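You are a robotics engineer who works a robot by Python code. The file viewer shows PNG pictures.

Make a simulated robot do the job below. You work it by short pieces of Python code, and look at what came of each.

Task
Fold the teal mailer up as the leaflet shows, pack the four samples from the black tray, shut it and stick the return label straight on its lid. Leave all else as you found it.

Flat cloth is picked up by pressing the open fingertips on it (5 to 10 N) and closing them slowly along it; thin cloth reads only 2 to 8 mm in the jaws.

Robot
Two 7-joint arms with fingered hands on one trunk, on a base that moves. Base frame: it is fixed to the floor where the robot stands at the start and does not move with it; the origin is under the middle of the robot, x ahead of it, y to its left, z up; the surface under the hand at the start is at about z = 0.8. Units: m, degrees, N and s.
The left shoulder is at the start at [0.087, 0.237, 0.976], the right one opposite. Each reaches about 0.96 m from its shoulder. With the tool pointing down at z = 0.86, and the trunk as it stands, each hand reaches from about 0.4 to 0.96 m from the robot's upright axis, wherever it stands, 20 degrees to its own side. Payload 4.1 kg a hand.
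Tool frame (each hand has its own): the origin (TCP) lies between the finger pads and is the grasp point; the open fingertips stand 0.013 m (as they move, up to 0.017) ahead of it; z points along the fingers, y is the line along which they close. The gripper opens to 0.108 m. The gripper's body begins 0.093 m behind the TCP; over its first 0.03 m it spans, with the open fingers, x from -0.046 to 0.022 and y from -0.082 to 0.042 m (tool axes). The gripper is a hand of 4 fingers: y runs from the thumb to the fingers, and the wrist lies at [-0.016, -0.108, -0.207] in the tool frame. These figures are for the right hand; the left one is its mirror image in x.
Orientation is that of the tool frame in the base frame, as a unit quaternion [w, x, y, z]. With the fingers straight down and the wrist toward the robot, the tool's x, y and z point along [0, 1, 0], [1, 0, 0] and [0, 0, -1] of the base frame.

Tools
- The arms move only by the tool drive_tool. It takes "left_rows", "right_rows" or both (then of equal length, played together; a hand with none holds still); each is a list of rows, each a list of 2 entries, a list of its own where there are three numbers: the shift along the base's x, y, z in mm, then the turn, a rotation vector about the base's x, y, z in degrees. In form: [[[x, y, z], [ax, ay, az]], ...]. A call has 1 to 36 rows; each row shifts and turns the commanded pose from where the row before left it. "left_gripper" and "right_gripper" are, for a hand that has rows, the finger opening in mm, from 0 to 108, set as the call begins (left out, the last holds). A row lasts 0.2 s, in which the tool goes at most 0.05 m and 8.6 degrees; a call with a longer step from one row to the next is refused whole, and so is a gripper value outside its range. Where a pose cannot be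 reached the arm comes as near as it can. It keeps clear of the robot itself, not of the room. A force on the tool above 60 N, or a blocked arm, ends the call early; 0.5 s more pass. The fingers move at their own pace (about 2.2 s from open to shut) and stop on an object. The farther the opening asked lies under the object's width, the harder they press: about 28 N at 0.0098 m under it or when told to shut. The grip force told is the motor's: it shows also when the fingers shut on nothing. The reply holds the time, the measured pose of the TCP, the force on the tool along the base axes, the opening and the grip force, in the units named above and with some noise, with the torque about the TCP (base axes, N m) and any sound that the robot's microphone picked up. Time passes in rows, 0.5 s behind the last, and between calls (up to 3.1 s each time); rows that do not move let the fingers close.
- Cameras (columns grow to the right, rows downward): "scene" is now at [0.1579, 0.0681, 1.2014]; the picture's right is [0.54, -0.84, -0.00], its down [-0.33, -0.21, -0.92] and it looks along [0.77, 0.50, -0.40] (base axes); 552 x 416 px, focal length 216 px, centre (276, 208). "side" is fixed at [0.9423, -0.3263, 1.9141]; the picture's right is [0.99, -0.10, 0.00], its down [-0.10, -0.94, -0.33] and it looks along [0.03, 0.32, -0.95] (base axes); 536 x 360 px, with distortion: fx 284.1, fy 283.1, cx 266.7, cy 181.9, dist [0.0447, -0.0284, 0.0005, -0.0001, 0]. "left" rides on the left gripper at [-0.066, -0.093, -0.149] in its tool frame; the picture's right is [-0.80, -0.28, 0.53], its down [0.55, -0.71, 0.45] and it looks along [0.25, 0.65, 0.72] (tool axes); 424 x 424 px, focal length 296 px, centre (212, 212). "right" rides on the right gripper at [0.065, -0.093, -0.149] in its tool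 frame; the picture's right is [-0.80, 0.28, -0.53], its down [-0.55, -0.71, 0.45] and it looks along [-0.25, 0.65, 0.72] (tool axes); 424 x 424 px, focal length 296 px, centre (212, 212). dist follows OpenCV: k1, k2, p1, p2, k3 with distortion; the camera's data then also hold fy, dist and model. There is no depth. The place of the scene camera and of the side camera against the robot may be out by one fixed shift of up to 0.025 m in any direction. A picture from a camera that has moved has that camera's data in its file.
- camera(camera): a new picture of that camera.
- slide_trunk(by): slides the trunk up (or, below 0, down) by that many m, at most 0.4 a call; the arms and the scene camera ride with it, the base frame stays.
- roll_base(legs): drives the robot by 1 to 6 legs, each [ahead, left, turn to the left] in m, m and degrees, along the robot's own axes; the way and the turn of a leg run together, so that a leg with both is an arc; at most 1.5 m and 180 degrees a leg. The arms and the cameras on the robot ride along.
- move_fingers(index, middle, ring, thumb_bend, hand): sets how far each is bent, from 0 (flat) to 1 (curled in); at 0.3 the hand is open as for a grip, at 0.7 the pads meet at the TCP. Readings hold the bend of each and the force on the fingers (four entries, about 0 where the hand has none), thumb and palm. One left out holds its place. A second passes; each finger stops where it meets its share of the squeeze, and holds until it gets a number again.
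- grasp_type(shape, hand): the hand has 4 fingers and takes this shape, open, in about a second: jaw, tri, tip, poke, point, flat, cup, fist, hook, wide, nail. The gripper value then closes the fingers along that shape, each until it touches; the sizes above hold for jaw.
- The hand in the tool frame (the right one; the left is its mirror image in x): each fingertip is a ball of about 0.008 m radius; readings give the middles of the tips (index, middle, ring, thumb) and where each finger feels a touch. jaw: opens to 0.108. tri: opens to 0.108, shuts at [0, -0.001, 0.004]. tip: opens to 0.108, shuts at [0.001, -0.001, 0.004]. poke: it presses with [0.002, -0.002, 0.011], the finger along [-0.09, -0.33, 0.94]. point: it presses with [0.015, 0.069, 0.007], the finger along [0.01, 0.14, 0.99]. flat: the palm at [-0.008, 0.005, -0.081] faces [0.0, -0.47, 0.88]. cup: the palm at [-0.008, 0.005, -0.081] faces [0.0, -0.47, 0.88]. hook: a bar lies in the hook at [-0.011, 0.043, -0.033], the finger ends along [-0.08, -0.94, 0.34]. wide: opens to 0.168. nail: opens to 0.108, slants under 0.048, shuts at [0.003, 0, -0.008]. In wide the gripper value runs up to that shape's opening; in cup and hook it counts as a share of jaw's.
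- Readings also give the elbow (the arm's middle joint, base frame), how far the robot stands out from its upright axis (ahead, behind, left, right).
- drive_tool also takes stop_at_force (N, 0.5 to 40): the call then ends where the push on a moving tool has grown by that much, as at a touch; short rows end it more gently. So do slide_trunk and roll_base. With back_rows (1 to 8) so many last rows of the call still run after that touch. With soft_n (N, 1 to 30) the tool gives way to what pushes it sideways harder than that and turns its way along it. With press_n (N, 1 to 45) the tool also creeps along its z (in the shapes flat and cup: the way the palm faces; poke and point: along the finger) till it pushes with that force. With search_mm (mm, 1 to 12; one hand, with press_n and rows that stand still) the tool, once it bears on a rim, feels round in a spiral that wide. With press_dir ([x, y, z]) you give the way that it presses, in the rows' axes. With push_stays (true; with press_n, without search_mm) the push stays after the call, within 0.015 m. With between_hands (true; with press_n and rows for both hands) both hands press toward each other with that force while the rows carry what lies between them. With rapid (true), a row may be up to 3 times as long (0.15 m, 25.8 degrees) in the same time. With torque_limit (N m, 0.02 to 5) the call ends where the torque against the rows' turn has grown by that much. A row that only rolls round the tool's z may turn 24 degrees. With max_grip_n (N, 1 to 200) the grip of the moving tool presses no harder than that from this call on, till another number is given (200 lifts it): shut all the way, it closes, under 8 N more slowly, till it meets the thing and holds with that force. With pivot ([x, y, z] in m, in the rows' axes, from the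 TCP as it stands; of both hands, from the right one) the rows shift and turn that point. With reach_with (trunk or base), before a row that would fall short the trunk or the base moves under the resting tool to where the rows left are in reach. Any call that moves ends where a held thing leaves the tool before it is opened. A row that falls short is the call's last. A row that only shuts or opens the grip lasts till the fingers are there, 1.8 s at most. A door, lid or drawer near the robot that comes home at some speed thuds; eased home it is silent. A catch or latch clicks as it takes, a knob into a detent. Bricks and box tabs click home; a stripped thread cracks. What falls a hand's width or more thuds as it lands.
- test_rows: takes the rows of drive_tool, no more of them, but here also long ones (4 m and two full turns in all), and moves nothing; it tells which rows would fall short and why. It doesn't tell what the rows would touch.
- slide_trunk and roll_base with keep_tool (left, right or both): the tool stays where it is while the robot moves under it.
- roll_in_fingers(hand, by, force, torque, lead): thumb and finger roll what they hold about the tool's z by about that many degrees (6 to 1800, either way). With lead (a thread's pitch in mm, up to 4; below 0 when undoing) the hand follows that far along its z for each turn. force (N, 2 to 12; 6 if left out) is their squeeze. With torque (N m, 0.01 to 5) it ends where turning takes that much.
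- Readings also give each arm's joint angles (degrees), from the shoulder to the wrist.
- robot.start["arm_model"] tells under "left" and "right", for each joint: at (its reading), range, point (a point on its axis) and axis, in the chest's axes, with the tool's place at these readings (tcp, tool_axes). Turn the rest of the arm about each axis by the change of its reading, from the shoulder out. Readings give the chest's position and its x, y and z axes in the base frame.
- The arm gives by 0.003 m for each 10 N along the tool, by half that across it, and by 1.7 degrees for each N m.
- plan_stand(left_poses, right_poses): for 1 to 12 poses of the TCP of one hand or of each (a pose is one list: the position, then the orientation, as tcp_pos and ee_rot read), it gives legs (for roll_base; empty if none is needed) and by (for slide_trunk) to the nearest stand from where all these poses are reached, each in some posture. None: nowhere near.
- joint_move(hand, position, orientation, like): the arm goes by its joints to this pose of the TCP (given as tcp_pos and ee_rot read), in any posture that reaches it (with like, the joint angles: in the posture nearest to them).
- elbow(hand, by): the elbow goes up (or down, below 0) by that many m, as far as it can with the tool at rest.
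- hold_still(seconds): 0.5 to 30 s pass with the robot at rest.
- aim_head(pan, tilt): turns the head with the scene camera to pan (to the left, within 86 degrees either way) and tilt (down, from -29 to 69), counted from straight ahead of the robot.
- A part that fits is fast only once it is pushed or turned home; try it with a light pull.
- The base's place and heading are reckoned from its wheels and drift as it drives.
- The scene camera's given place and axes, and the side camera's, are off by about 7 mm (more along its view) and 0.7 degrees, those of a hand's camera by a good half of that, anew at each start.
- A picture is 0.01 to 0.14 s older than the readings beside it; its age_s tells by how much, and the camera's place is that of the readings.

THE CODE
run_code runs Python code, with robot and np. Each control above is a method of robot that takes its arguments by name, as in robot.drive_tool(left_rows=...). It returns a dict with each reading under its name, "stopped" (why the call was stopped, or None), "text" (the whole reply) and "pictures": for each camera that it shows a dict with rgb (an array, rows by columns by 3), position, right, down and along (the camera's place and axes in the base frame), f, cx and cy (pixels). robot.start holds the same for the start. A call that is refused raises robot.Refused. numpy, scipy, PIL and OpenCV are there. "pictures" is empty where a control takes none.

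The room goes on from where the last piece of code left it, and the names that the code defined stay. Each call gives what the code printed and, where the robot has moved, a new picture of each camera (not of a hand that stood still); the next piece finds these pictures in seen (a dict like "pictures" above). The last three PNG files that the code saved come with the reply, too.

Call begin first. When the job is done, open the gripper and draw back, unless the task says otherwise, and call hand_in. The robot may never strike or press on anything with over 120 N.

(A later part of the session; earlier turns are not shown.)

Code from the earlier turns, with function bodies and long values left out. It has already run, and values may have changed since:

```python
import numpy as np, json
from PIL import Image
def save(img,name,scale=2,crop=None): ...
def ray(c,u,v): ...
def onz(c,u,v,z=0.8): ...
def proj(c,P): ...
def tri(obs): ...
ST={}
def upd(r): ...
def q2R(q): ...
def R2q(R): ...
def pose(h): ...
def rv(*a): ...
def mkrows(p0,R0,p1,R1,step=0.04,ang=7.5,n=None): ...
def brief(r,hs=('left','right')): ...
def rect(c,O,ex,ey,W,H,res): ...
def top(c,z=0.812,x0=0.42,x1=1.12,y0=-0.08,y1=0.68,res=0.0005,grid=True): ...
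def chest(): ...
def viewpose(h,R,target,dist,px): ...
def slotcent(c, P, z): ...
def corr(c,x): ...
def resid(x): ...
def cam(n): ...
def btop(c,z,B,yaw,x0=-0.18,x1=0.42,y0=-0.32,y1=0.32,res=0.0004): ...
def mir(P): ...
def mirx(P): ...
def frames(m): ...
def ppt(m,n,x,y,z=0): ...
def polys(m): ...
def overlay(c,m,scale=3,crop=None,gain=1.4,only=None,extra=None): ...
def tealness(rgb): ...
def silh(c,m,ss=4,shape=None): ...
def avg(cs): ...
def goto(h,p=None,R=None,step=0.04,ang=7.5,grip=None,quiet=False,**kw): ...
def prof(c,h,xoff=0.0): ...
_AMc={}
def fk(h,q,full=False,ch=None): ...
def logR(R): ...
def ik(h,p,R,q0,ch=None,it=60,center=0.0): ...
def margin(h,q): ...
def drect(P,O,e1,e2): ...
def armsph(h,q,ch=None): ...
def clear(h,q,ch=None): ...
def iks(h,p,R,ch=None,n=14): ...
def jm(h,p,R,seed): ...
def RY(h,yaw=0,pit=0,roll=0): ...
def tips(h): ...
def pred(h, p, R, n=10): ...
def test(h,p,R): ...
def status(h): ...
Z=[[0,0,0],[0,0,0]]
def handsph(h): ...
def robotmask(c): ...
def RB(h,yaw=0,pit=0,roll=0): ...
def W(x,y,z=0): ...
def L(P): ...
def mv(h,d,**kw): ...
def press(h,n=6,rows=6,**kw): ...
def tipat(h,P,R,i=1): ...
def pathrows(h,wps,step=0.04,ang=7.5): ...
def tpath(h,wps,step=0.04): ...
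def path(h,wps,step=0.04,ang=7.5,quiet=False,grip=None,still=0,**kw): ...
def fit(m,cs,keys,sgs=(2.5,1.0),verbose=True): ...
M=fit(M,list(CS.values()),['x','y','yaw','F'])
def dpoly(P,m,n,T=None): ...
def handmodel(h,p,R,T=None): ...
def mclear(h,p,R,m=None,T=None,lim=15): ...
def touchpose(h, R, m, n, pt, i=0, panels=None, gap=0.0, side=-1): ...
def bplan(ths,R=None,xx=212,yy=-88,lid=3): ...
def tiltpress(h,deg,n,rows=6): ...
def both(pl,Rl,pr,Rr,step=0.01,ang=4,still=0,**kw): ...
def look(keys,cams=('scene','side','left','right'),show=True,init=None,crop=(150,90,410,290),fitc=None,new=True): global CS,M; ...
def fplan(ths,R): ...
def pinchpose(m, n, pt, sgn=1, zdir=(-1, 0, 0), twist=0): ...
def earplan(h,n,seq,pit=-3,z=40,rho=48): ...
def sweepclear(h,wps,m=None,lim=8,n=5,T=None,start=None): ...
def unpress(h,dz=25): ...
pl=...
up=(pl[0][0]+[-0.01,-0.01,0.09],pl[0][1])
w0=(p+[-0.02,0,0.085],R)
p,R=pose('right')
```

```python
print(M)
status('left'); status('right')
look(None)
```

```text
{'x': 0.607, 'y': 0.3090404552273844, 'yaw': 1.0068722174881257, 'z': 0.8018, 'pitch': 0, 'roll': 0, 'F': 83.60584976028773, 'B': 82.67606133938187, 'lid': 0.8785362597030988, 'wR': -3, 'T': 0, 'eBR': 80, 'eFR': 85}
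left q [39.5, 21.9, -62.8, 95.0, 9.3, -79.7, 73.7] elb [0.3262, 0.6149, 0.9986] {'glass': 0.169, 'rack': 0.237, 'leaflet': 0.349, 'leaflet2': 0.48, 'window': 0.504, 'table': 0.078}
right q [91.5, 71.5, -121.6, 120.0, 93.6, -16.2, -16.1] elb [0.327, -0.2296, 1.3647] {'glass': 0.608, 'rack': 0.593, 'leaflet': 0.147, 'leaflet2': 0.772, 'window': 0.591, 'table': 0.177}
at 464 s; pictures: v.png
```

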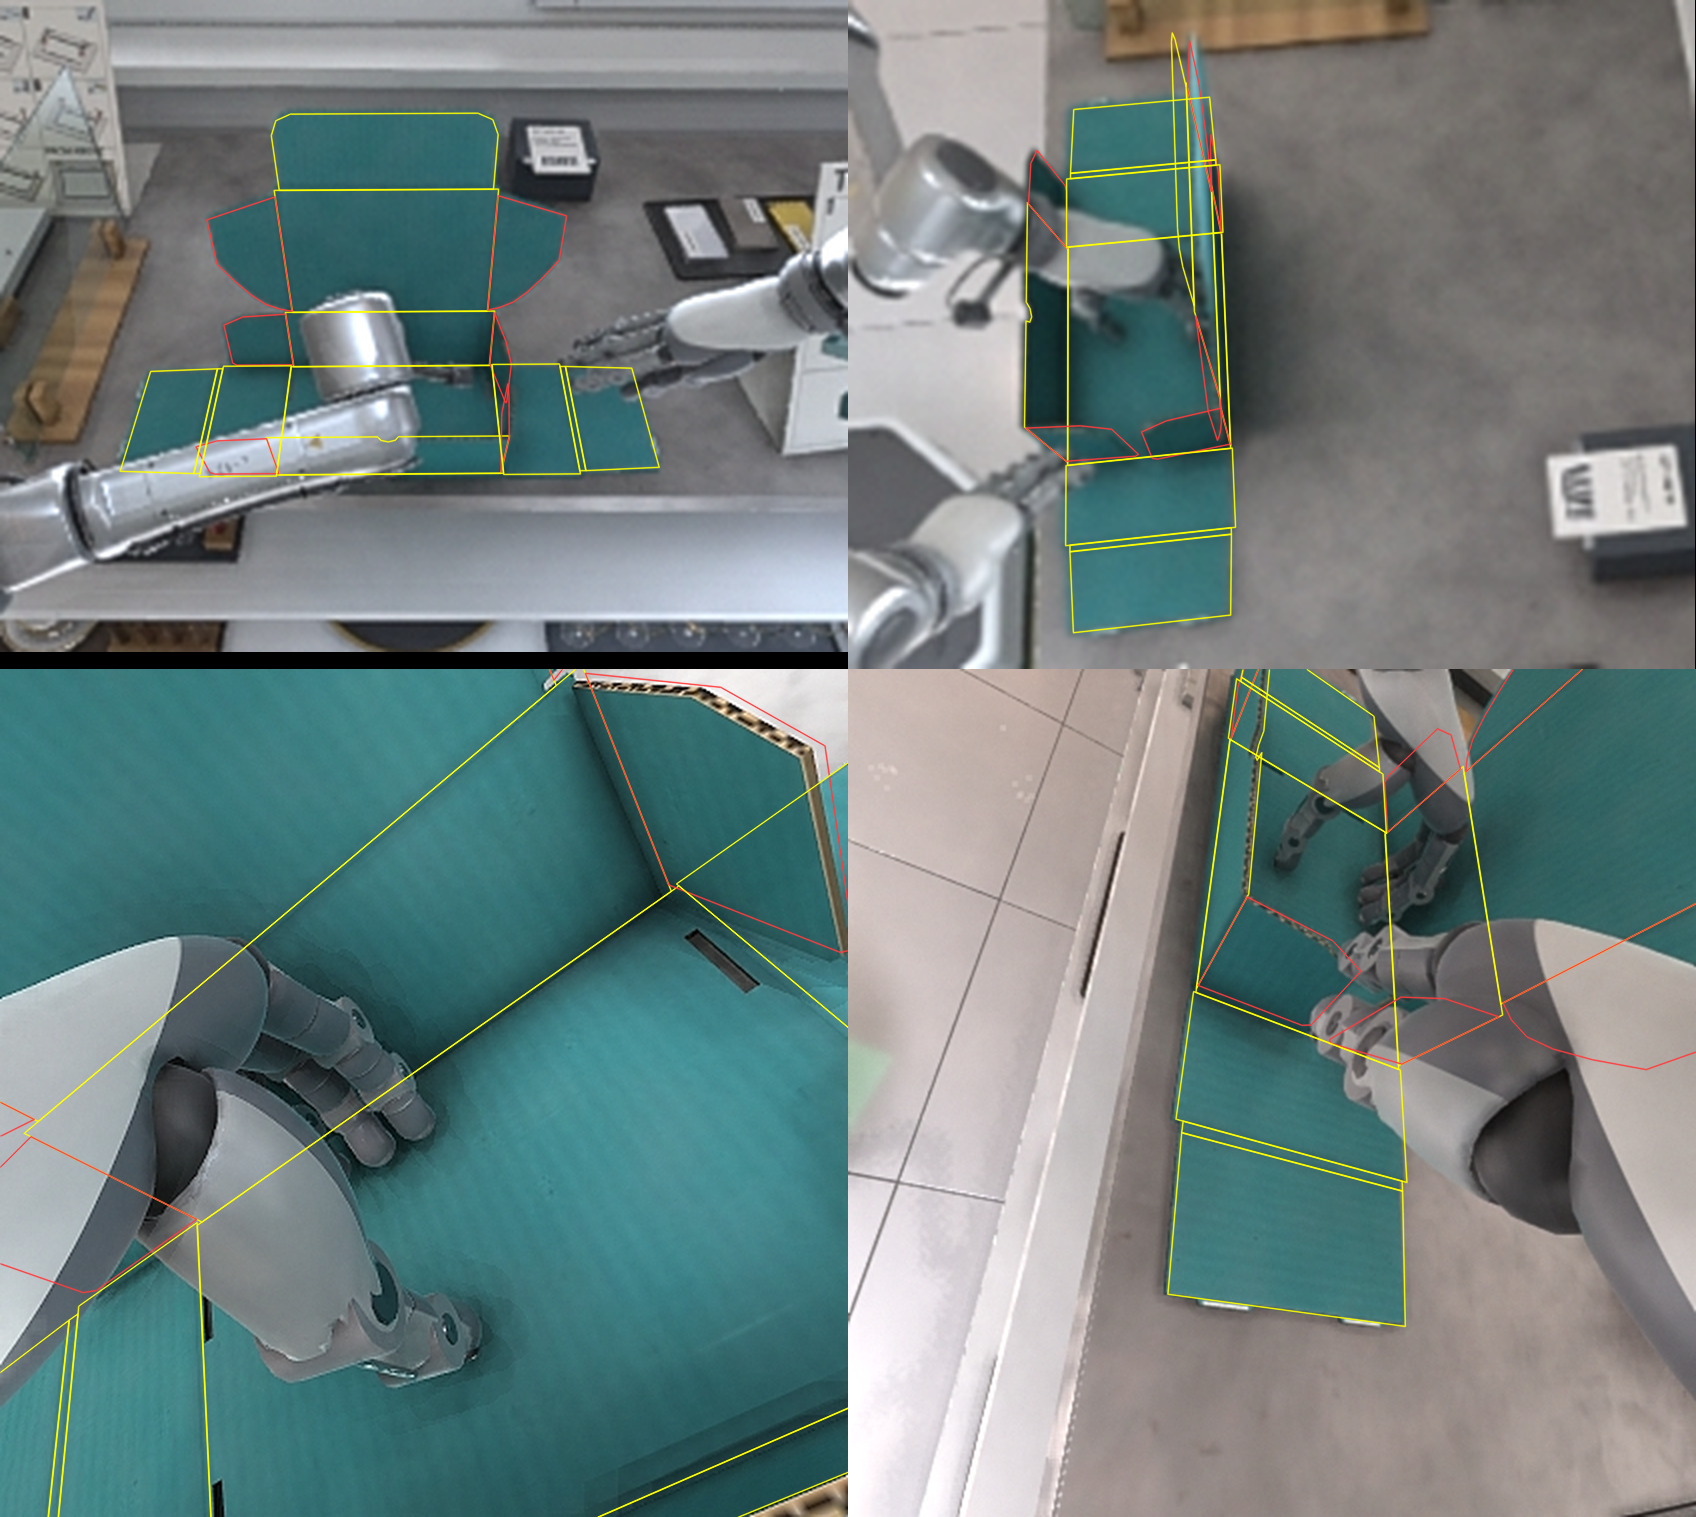

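```python
h='right'
wps=[(np.array([0.50,0.03,0.96]),RB(h,70,5)),(np.array([0.48,0.06,0.98]),RB(h,20,0))]
tpath(h,wps); sweepclear(h,wps)
path(h,wps,step=0.03)
status(h)
r=upd(robot.elbow(hand=h,by=-0.3));brief(r);status(h)
```

```text
right pred q [ 69.  81. -99. 142.  23. -51.  83.] err 0.0002 margin 2 {}
    every row is in reach
sweep [{}, {}]
right p [0.4811 0.0601 0.9806] F [0.3, 0.2, -0.6] op 0.0 gf 0.0 ff [0.1, 0.0, 0.0, 0.0, 0.0, 0.1]
  TXT: right joints allow a turn about the tool's z of: [10.0, -40.0]
  err mm [1.1 0.1 0.6] deg [ 0.3 -0.  -0.2] meanF None touch None
right q [67.7, 82.0, -97.2, 143.1, 23.8, -51.8, 82.2] elb [0.2529, -0.2878, 1.3052] {'glass': 0.605, 'rack': 0.615, 'leaflet': 0.214, 'leaflet2': 0.814, 'window': 0.64, 'table': 0.243}
left p [0.6193 0.3171 0.8158] F [-1.9, 1.7, 18.4] op 0.0567 gf 0.1 ff [2.0, 11.9, 0.1, 0.1, 4.3, 0.1]
right p [0.4808 0.0597 0.9803] F [0.2, 0.5, -0.3] op 0.0 gf 0.1 ff [0.0, 0.1, 0.1, 0.1, 0.0, 0.0]
right q [15.9, 44.9, -22.9, 142.8, 35.4, -92.5, 36.1] elb [0.1864, -0.2065, 1.0033] {'glass': 0.605, 'rack': 0.616, 'leaflet': 0.215, 'leaflet2': 0.815, 'window': 0.641, 'table': 0.244}
at 469 s; pictures: scene, right, side
```

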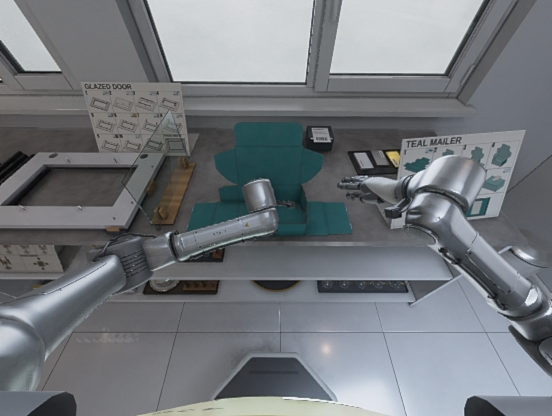

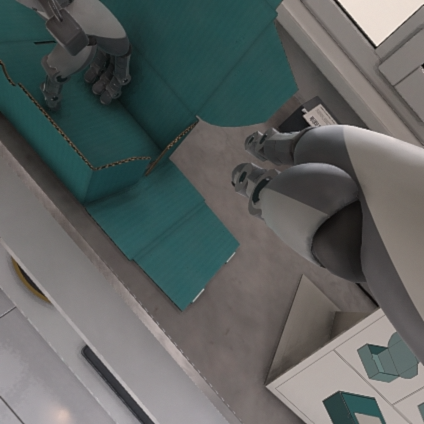

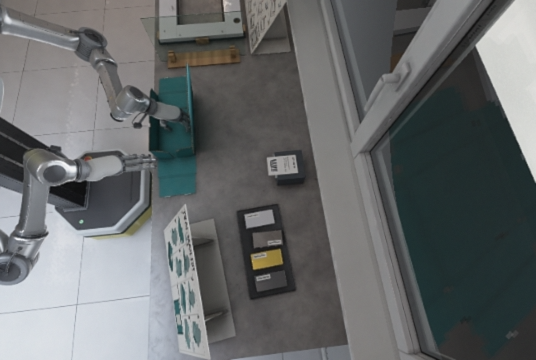

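```python
FLAT={'right':np.array(ST['right_fingertips'])};FLAT['left']=FLAT['right']*[-1,1,1]
import contextlib,io
def evalwps(h,wps,q0,ch=None):
    q=np.array(q0,float);cm={};mm=999;em=0
    q,e=ik(h,wps[0][0],wps[0][1],q,ch,it=80,center=0.05)
    for w in wps:
        q,e=ik(h,np.asarray(w[0]),w[1],q,ch);mm=min(mm,margin(h,q));em=max(em,e)
        for k,v in clear(h,q,ch).items():cm[k]=min(cm.get(k,9),v)
    return np.round(q),round(em,4),round(mm),{k:v for k,v in cm.items() if v<0.15}
M0=dict(M);sv=ST['left_fingertips'];ST['left_fingertips']=FLAT['left'].tolist()
for x,y,yw in[(0.607,0.309,1),(0.6,0.27,1),(0.6,0.24,1),(0.6,0.24,8),(0.57,0.24,1),(0.57,0.24,8)]:
    M.update(x=x,y=y,yaw=yw,B=88)
    with contextlib.redirect_stdout(io.StringIO()):
        a=earplan('left','eBL',[(-10,52,0),(15,54,0),(35,58,0),(55,63,0),(75,70,1),(95,78,1),(110,82,1),(121,82,1)],pit=10,z=34)
        b=earplan('left','eFL',[(-12,25,1),(10,28,1),(30,38,1),(50,50,1),(70,62,1),(90,75,1),(108,85,1),(123,90,1)],pit=18,z=17,rho=50)
    print(x,y,yw);print('  B',evalwps('left',a,ST['left_joint angles']));print('  F',evalwps('left',b,ST['left_joint angles']))
M.update(M0);ST['left_fingertips']=sv
```

```text
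0.607 0.309 1
  B (array([ 54.,  54., -69.,  93.,  90., -54., -39.]), np.float64(0.0003), 44, {'glass': -0.018, 'rack': 0.106, 'table': 0.088})
  F (array([ 53.,  55., -70., 103.,  82., -61., -34.]), np.float64(0.0001), 7, {'glass': 0.03, 'rack': 0.135, 'table': 0.089})
0.6 0.27 1
  B (array([ 55.,  52., -70.,  96.,  86., -53., -32.]), np.float64(0.0003), 41, {'glass': 0.003, 'rack': 0.135, 'table': 0.088})
  F (array([ 55.,  53., -73., 105.,  79., -60., -28.]), np.float64(0.0001), 7, {'glass': 0.054, 'table': 0.089})
0.6 0.24 1
  B (array([ 56.,  49., -71.,  96.,  84., -53., -29.]), np.float64(0.0003), 40, {'glass': 0.022, 'table': 0.088})
  F (array([ 57.,  50., -74., 105.,  77., -60., -25.]), np.float64(0.0001), 8, {'glass': 0.067, 'table': 0.089})
0.6 0.24 8
  B (array([ 53.,  52., -71., 104.,  75., -51., -14.]), np.float64(0.0003), 33, {'glass': 0.025, 'table': 0.088})
  F (array([ 55.,  51., -76., 111.,  71., -59., -12.]), np.float64(0.0001), 6, {'glass': 0.081, 'table': 0.091})
0.57 0.24 1
  B (array([ 55.,  52., -73., 103.,  80., -52., -24.]), np.float64(0.0003), 34, {'glass': 0.024, 'table': 0.088})
  F (array([ 56.,  52., -76., 111.,  74., -59., -20.]), np.float64(0.0001), 4, {'glass': 0.077, 'table': 0.091})
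0.57 0.24 8
  B (array([ 51.,  54., -72., 110.,  70., -51., -10.]), np.float64(0.0003), 28, {'glass': 0.036, 'table': 0.088})
  F (array([ 53.,  53., -76., 117.,  67., -59.,  -8.]), np.float64(0.0001), 3, {'glass': 0.093, 'table': 0.091})
at 469 s; pictures: none, as the robot has not moved
```

```python
def chs(dx=0,dy=0,dz=0,dyaw=0):
    c,A=chest();b=np.array(ST['robot x, y, heading'][:2]+[0]);Rz=rv(0,0,dyaw)
    return b+Rz@(c-b)+[dx,dy,dz],Rz@A
M0=dict(M);sv=ST['left_fingertips'];ST['left_fingertips']=FLAT['left'].tolist()
for x,y,yw in[(0.6,0.22,15)]:
    M.update(x=x,y=y,yaw=yw,B=88)
    with contextlib.redirect_stdout(io.StringIO()):
        a=earplan('left','eBL',[(-10,52,0),(15,54,0),(35,58,0),(55,63,0),(75,70,1),(95,78,1),(110,82,1),(121,82,1)],pit=10,z=34)
        b=earplan('left','eFL',[(-12,25,1),(10,28,1),(30,38,1),(50,50,1),(70,62,1),(90,75,1),(108,85,1),(123,90,1)],pit=18,z=17,rho=50)
    c=[(W(-5,140,90),RB('left',90,-50)),(W(-5,100,78),RB('left',90,-50)),(W(-5,105,45),RB('left',90,-15)),(W(-5,117,35),RB('left',90,0))]
    c=[(W(-5,245,75),RB('left',90,-50))]+c
    for d in[(0,0,0,0),(-0.05,0,0,0),(0,-0.1,0,0),(-0.05,-0.1,0,0),(-0.05,-0.1,-0.1,0),(-0.05,-0.16,-0.05,0),(-0.05,-0.2,-0.05,15),(-0.05,-0.1,-0.1,15)]:
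        ch=chs(*d);print(d)
        print('  B',evalwps('left',a,ST['left_joint angles'],ch));print('  F',evalwps('left',b,ST['left_joint angles'],ch));print('  S',evalwps('left',c,ST['left_joint angles'],ch))
        print('  R',evalwps('right',[(W(11,-9,16),RB('right',0,1)),(W(11,-50,16),RB('right',0,1)),(W(-76,-10,35),RB('right',0,1))],ST['right_joint angles'],ch))
M.update(M0);ST['left_fingertips']=sv
print(_AMc['left'][5])
```

```text
(0, 0, 0, 0)
  B (array([ 50.,  51., -71., 110.,  63., -53.,   2.]), np.float64(0.0003), 27, {'glass': 0.051, 'table': 0.088})
  F (array([ 54.,  49., -77., 115.,  63., -60.,   3.]), np.float64(0.0001), 7, {'glass': 0.099, 'table': 0.091})
  S (array([  83.,   40., -124.,   92.,   -5.,    5.,   88.]), np.float64(0.0002), 23, {'glass': 0.003, 'rack': 0.078, 'table': 0.071})
  R (array([ 21.,  28., -48., 117.,   9., -81.,  46.]), np.float64(0.0002), 27, {'table': 0.077})
(-0.05, 0, 0, 0)
  B (array([ 53.,  47., -70., 100.,  70., -52.,  -6.]), np.float64(0.0003), 36, {'glass': 0.064, 'table': 0.088})
  F (array([ 57.,  46., -76., 106.,  69., -59.,  -4.]), np.float64(0.0001), 13, {'glass': 0.118, 'table': 0.091})
  S (array([  83.,   37., -123.,   80.,   -5.,   13.,   89.]), np.float64(0.0002), 24, {'glass': 0.003, 'rack': 0.078, 'table': 0.071})
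  R (array([ 26.,  27., -46., 109.,  13., -78.,  44.]), np.float64(0.0), 35, {'table': 0.077})
(0, -0.1, 0, 0)
  B (array([ 47.,  61., -69., 110.,  73., -48., -12.]), np.float64(0.0003), 28, {'glass': 0.072, 'table': 0.088})
  F (array([ 48.,  60., -72., 117.,  69., -58., -10.]), np.float64(0.0001), 2, {'glass': 0.132, 'table': 0.091})
  S (array([  77.,   53., -119.,   90.,  -21.,   14.,   92.]), np.float64(0.0003), 28, {'glass': 0.003, 'rack': 0.078, 'table': 0.071})
  R (array([ 28.,  18., -56., 110.,   5., -85.,  54.]), np.float64(0.0002), 30, {'table': 0.077})
(-0.05, -0.1, 0, 0)
  B (array([ 50.,  57., -68.,  99.,  79., -50., -19.]), np.float64(0.0003), 37, {'glass': 0.08, 'table': 0.088})
  F (array([ 52.,  56., -70., 107.,  74., -59., -16.]), np.float64(0.0001), 8, {'glass': 0.143, 'table': 0.091})
  S (array([  76.,   48., -117.,   79.,  -17.,   21.,   90.]), np.float64(0.0), 30, {'glass': 0.003, 'rack': 0.078, 'table': 0.071})
  R (array([ 33.,  17., -54., 102.,   9., -80.,  52.]), np.float64(0.0), 35, {'table': 0.077})
(-0.05, -0.1, -0.1, 0)
  B (array([ 53.,  61., -58., 107.,  83., -61., -15.]), np.float64(0.0002), 29, {'glass': 0.074, 'table': 0.088})
  F (array([ 48.,  57., -51., 114.,  78., -76., -15.]), np.float64(0.035), 1, {'glass': 0.137, 'table': 0.091})
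  S (array([  91.,   54., -124.,   89.,  -12.,   22.,   93.]), np.float64(0.0003), 23, {'glass': 0.003, 'rack': 0.078, 'table': 0.071})
  R (array([ 42.,  22., -53., 112.,  19., -92.,  57.]), np.float64(0.0), 23, {'table': 0.077})
(-0.05, -0.16, -0.05, 0)
  B (array([ 49.,  64., -60., 101.,  87., -55., -26.]), np.float64(0.0002), 36, {'glass': 0.088, 'table': 0.088})
  F (array([ 49.,  64., -61., 109.,  81., -64., -23.]), np.float64(0.0001), 1, {'table': 0.091})
  S (array([  78.,   57., -114.,   82.,  -22.,   28.,   92.]), np.float64(0.0), 33, {'glass': 0.003, 'rack': 0.078, 'table': 0.071})
  R (array([ 41.,  14., -58., 101.,  13., -87.,  58.]), np.float64(0.0), 28, {'table': 0.077})
(-0.05, -0.2, -0.05, 15)
  B (array([ 61.,  44., -64.,  83.,  91., -62., -39.]), np.float64(0.0002), 52, {'glass': 0.099, 'table': 0.088})
  F (array([ 61.,  46., -68.,  94.,  85., -68., -35.]), np.float64(0.0001), 11, {'table': 0.091})
  S (array([  84.,   37., -120.,   65.,  -10.,   38.,   83.]), np.float64(0.0003), 27, {'glass': 0.003, 'rack': 0.078, 'table': 0.071})
  R (array([ 33.,  20., -49., 109.,   8., -93.,  61.]), np.float64(0.0003), 22, {'table': 0.077})
(-0.05, -0.1, -0.1, 15)
  B (array([ 65.,  40., -64.,  92.,  85., -65., -22.]), np.float64(0.0002), 43, {'glass': 0.084, 'table': 0.088})
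  F (array([ 70.,  41., -72., 100.,  85., -67., -20.]), np.float64(0.0001), 7, {'glass': 0.148, 'table': 0.091})
  S (array([  96.,   30., -128.,   75.,    3.,   29.,   84.]), np.float64(0.0003), 19, {'glass': 0.003, 'rack': 0.078, 'table': 0.071})
  R (array([ 30.,  34., -43., 124.,  17., -97.,  59.]), np.float64(0.0003), 18, {'table': 0.077})
[[ -66.  170.]
 [ -23.  147.]
 [-147.  147.]
 [   2.  144.]
 [-164.  164.]
 [-115.  115.]
 [-172.  172.]]
at 469 s; pictures: none, as the robot has not moved
```

```python
h='left'
unpress(h,25)
wps=[(W(-5,9,130),RB(h,0,1)),(W(-90,120,190),RB(h,15,0))]
tpath(h,wps);sweepclear(h,wps)
path(h,wps,step=0.03)
h='right'
r=upd(robot.grasp_type(shape='jaw',hand=h))
wps=[(W(-90,-60,170),RB(h,5,0)),(W(-84,-10,125),RB(h,0,0))]
tpath(h,wps);sweepclear(h,wps)
path(h,wps,step=0.03,grip=45)
look(['x','y','yaw','F','B','lid'],fitc=('scene','side'));print(M)
```

```text
left pred q [ 36.  44. -46. 137.  29. -95.  60.] err 0.0 margin 7 {'glass': 0.139, 'table': 0.131}
    every row is in reach
sweep [{'lid': ('Md', 8)}, {}]
left p [0.5138 0.4283 0.9917] F [-0.6, 0.9, -0.2] op 0.0563 gf 0.0 ff [0.0, 0.0, 0.0, 0.1, 0.1, 0.1]
  TXT: left joints allow a turn about the tool's z of: [250.0, -30.0]
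  err mm [-1.1  0.9  1.7] deg [-0.2  0.1  0. ] meanF None touch None
right pred q [  34.   13.  -55.  117.    3. -106.   65.] err 0.0 margin 2 {}
    every row is in reach
sweep [{}, {}]
right p [0.5225 0.2978 0.9241] F [-0.4, 0.4, 0.2] op 0.0435 gf 0.1 ff [0.0, 0.0, 0.0, 0.0, 0.0, 0.0]
  TXT: right joints allow a turn about the tool's z of: [20.0, -230.0]
  err mm [-0.7  0.2 -0.9] deg [-0.2  0.3 -0.4] meanF None touch None
{'x': 0.6064, 'y': 0.3072, 'yaw': 1.0, 'F': 84.9, 'B': 78.8, 'lid': 3.5} rms 0.217
{'x': 0.6064116450898176, 'y': 0.3071573069047384, 'yaw': 1.030483029273608, 'z': 0.8018, 'pitch': 0, 'roll': 0, 'F': 84.86972944654373, 'B': 78.80016888431554, 'lid': 3.521731366814, 'wR': -3, 'T': 0, 'eBR': 80, 'eFR': 85}
at 476 s; pictures: scene, right, left, side, v.png
```

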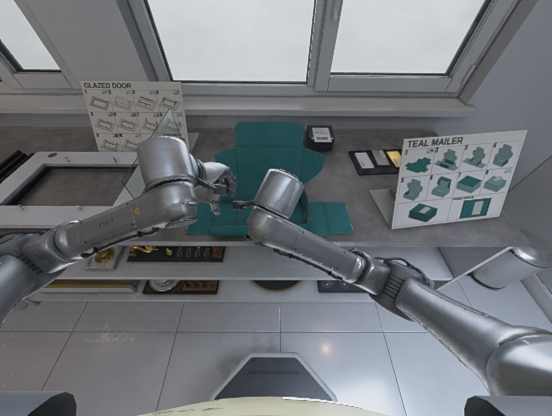

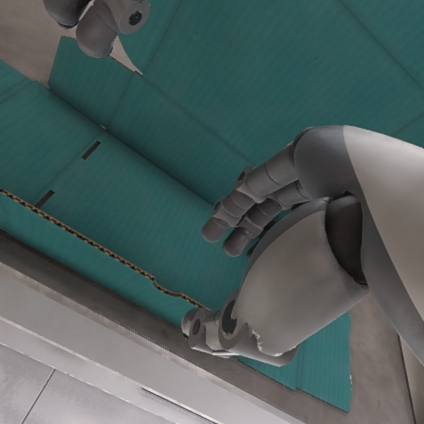

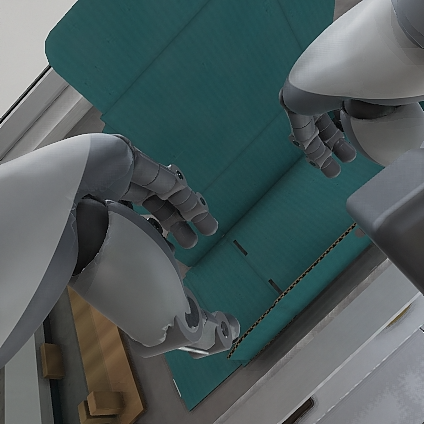

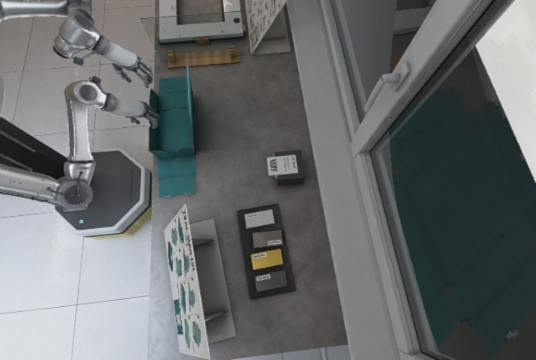

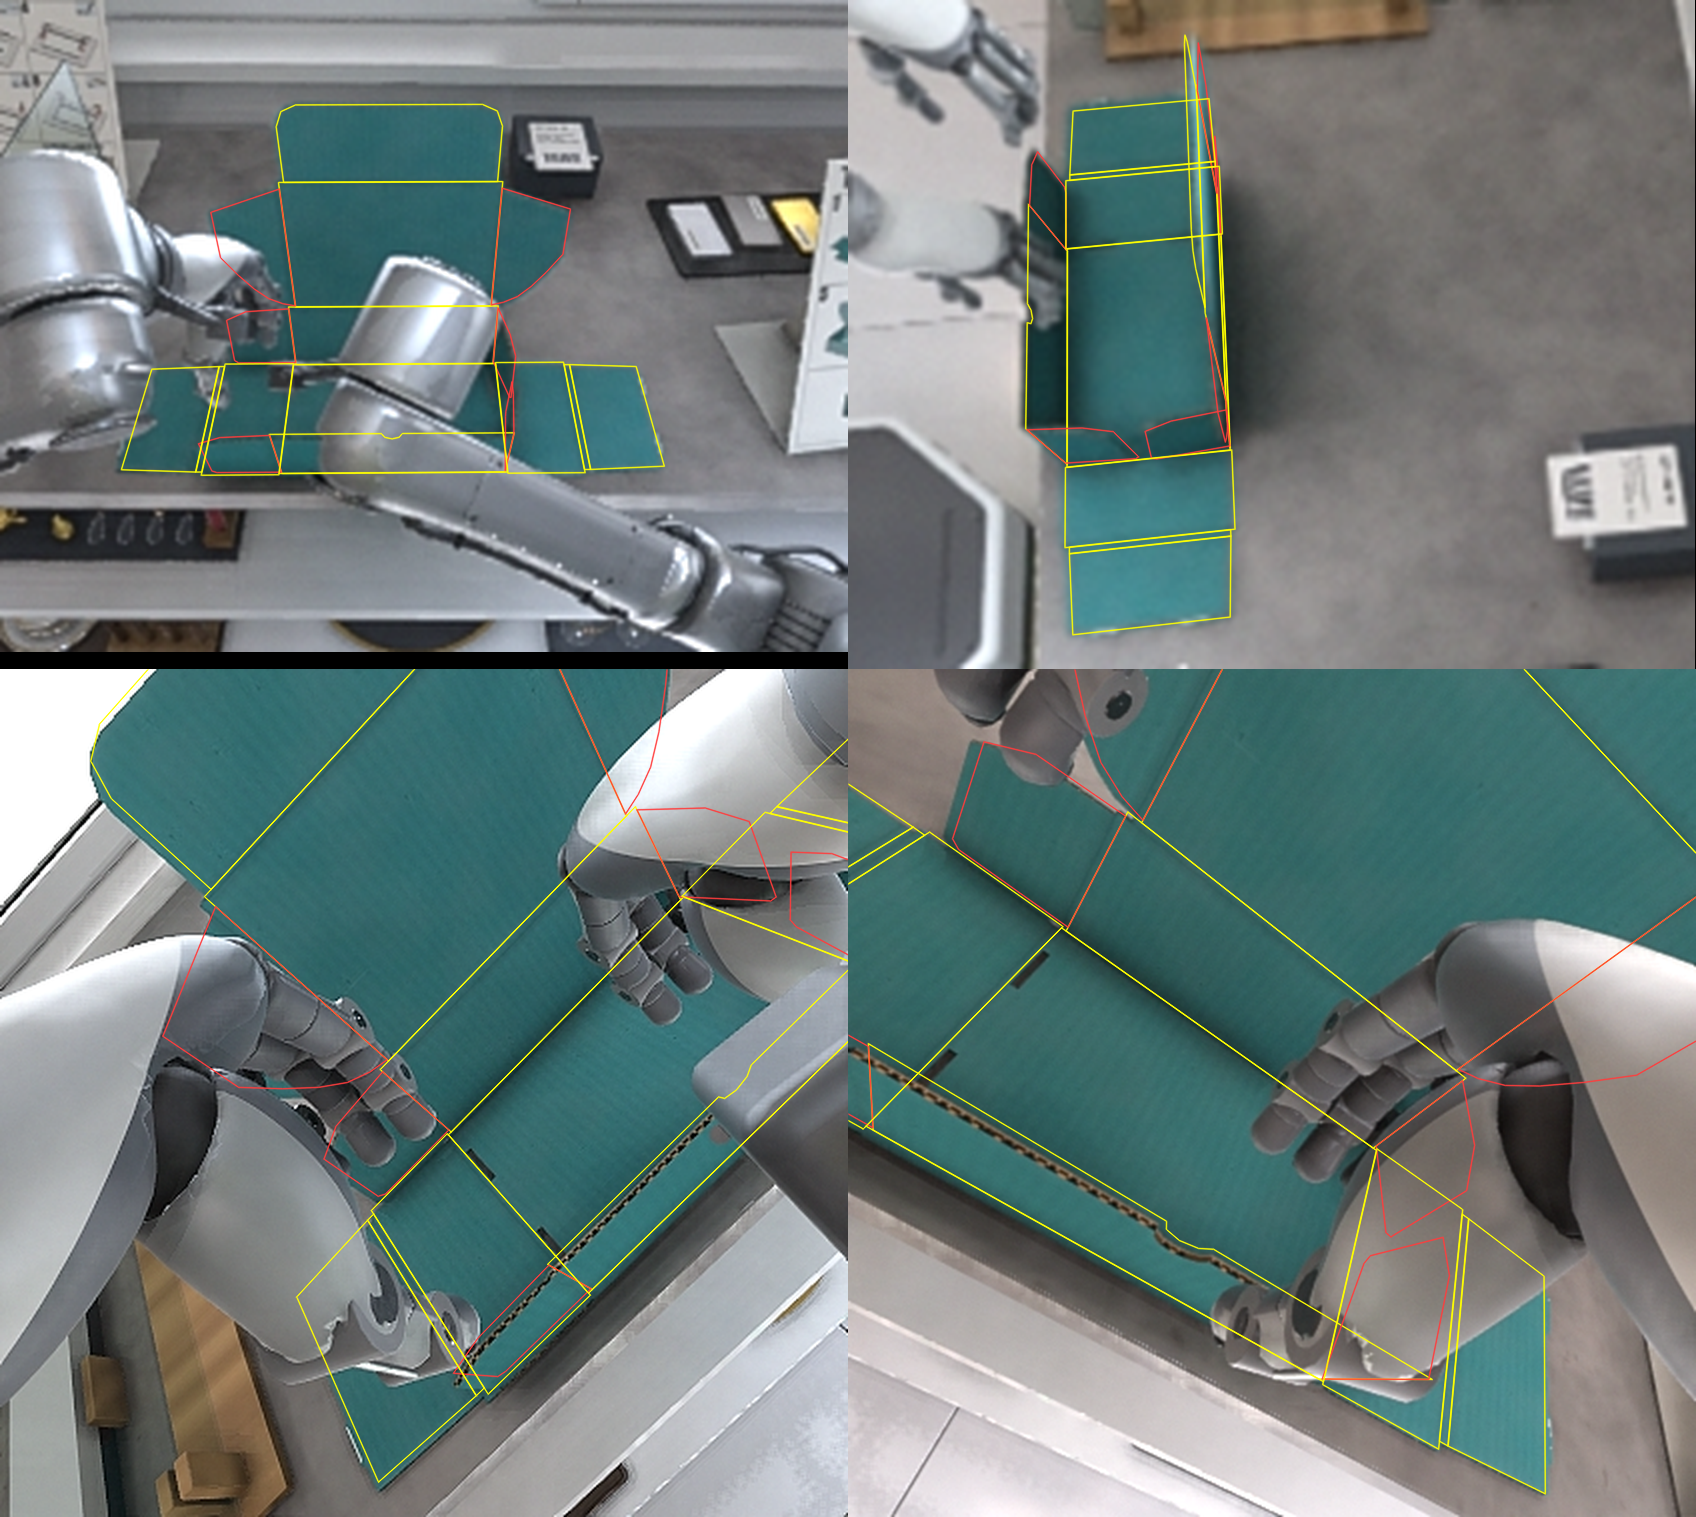

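```python
h='right'
M['F']=83
R=RB(h,5,0)
wps=[(W(-82,-10,80),R),(W(-80,-10,32),R)]
sweepclear(h,wps)
path(h,wps,step=0.02,stop_at_force=5,quiet=True)
r=upd(robot.drive_tool(right_rows=[Z]*6,right_gripper=0,max_grip_n=20));brief(r,(h,))
def slide(h,x,y,yaw,lift=0.002,step=0.012,ang=3,**kw):
    p,R=pose(h);l=L(p);dR=rv(0,0,yaw-M['yaw']);old=dict(M)
    M.update(x=x,y=y,yaw=yaw);t=W(*l)
    wps=[(p+[0,0,lift],R),(t+[0,0,lift],dR@R),(t,dR@R)]
    if not tpath(h,wps):
        M.update(old);return None
    return path(h,wps,step=step,ang=ang,**kw)
slide(h,0.615,0.235,25)
look(['x','y','yaw','B','lid'],fitc=('scene','side'));print(M)
```

```text
sweep [{}, {}]
right p [0.5269 0.2938 0.8326] F [0.5, 0.2, 1.0] op 0.0 gf 19.8 ff [11.8, 3.7, 3.0, 0.0, 18.3, 0.1]
  TXT: right joints allow a turn about the tool's z of: [50.0, -190.0]
right pred q [ 28.  38. -55. 116.  21. -66.  41.] err 0.0001 margin 26 {'table': 0.094}
    every row is in reach
right p [0.5477 0.19   0.8321] F [0.1, -1.9, 3.0] op 0.0 gf 20.3 ff [12.6, 2.9, 1.8, 0.0, 17.3, 0.0]
  TXT: right joints allow a turn about the tool's z of: [90.0, -230.0]
  err mm [-0.1 -0.5 -0.5] deg [ 0.1 -0.  -0.1] meanF None touch [[0.0069, 0.0002, 0.0049], [-0.01, -0.0018, 0.0039], [-0.0263, -0.0057, -0.0002], [-0.0005, -0.0034, 0.0011]]
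{'x': 0.6132, 'y': 0.2297, 'yaw': 21.7, 'B': 84.7, 'lid': -3.4} rms 0.162
{'x': 0.6131798650803755, 'y': 0.22974012976654043, 'yaw': 21.696906818686536, 'z': 0.8018, 'pitch': 0, 'roll': 0, 'F': 83, 'B': 84.74933179435585, 'lid': -3.3882012265672503, 'wR': -3, 'T': 0, 'eBR': 80, 'eFR': 85}
at 488 s; pictures: scene, right, side, v.png
```

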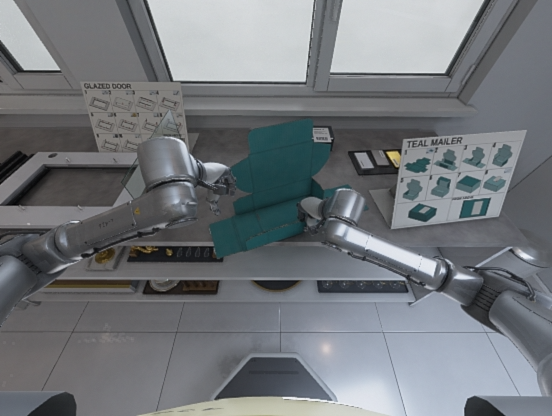

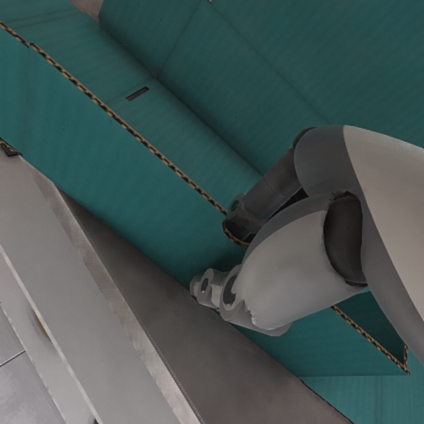

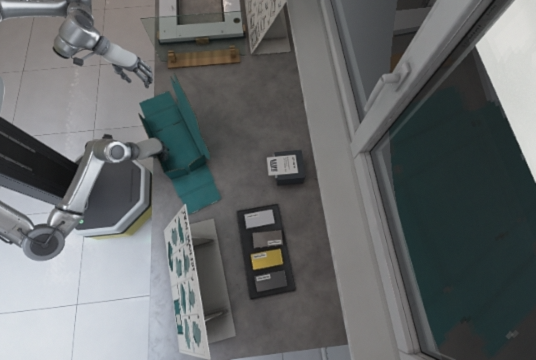

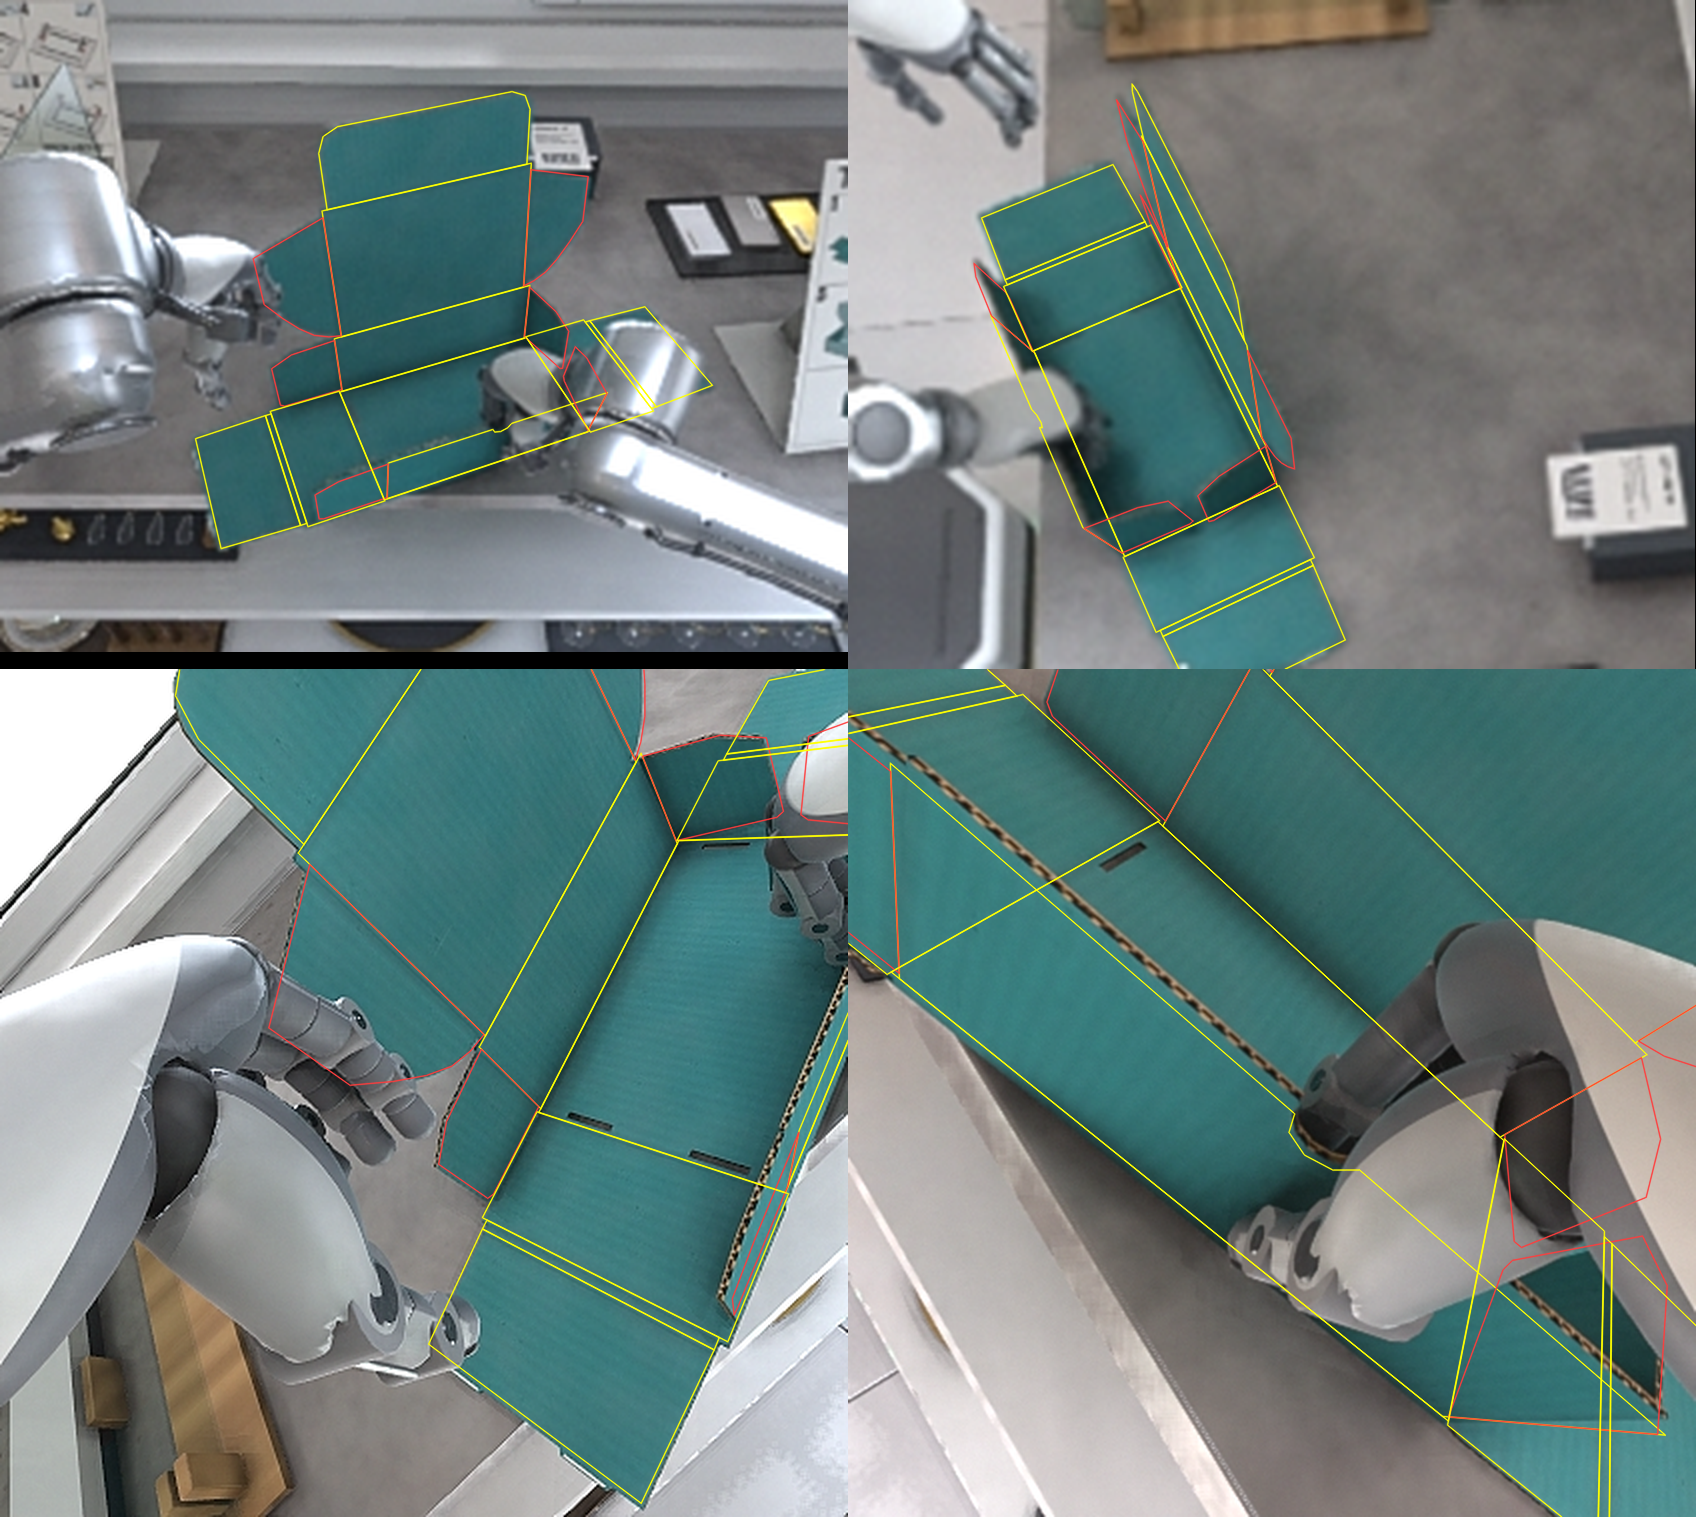

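```python
h='right'
r=upd(robot.drive_tool(right_rows=[Z]*4,right_gripper=56));brief(r,(h,))
p,R=pose(h)
path(h,[(p+[0,0,0.08],R)],step=0.025,quiet=True)
look(['x','y','yaw','F','B','lid'],show=False,init={'F':86},fitc=('scene','side','left'))
R=RB(h,0,1)
wps=[(W(0,-9,112),R),(W(5,-9,40),R),(W(11,-9,26),R)]
tpath(h,wps);sweepclear(h,wps)
path(h,wps,step=0.025,quiet=True)
path(h,[(W(11,-9,12),R)],step=0.004,stop_at_force=3)
press(h,18)
print(L(pose(h)[0]),ST['right_touch'])
look(['x','y','yaw','B','lid'],fitc=('scene','side','left'));print(M)
```

```text
right p [0.5475 0.19   0.8321] F [-0.6, -0.5, -0.2] op 0.0545 gf 0.1 ff [0.1, 0.0, 0.0, 0.1, 0.0, 0.1]
  TXT: right joints allow a turn about the tool's z of: [90.0, -230.0]
{'x': 0.6105, 'y': 0.2303, 'yaw': 21.4, 'F': 87.9, 'B': 81.2, 'lid': 1.0} rms 0.146
right pred q [ 37.  29. -55. 100.  21. -68.  46.] err 0.0 margin 26 {'table': 0.087}
    every row is in reach
sweep [{}, {}, {'B': ('Md', 2)}]
STOPPED: stopped in row 4 (right hand): the force on the tool changed by as much as was asked; the commanded pose now lies on the row's line, as far along as the tool got
right p [0.6253 0.225  0.8172] F [0.1, 0.8, 0.2] op 0.0561 gf 0.0 ff [0.2, 0.1, 0.0, 0.0, 0.0, 0.1]
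  TXT: right joints allow a turn about the tool's z of: [90.0, -150.0] | stopped in row 4 (right hand): the force on the tool changed by as much as was asked; the commanded pose now lies on the row's line, as far along as the tool got
  err mm [ 1.3 -0.9  5.2] deg [-0.2  0.1 -0.1] meanF None touch None
right p [0.6255 0.2258 0.8146] F [-0.4, -1.6, 19.1] op 0.0558 gf 0.0 ff [6.9, 7.2, 0.0, 0.0, 4.6, 0.1]
  TXT: right joints allow a turn about the tool's z of: [90.0, -140.0]
[12.3618 -9.6333 14.6   ] [[0.0125, 0.0353, 0.0129], [-0.0133, 0.0337, 0.0127], None, [-0.0002, -0.0408, 0.013]]
{'x': 0.612, 'y': 0.2299, 'yaw': 21.7, 'B': 82.4, 'lid': -0.2} rms 0.152
{'x': 0.6120227473100921, 'y': 0.22994298545935504, 'yaw': 21.65953679809671, 'z': 0.8018, 'pitch': 0, 'roll': 0, 'F': 87.91896417838493, 'B': 82.38184672779448, 'lid': -0.16464063877150106, 'wR': -3, 'T': 0, 'eBR': 80, 'eFR': 85}
at 496 s; pictures: scene, right, side, v.png
```

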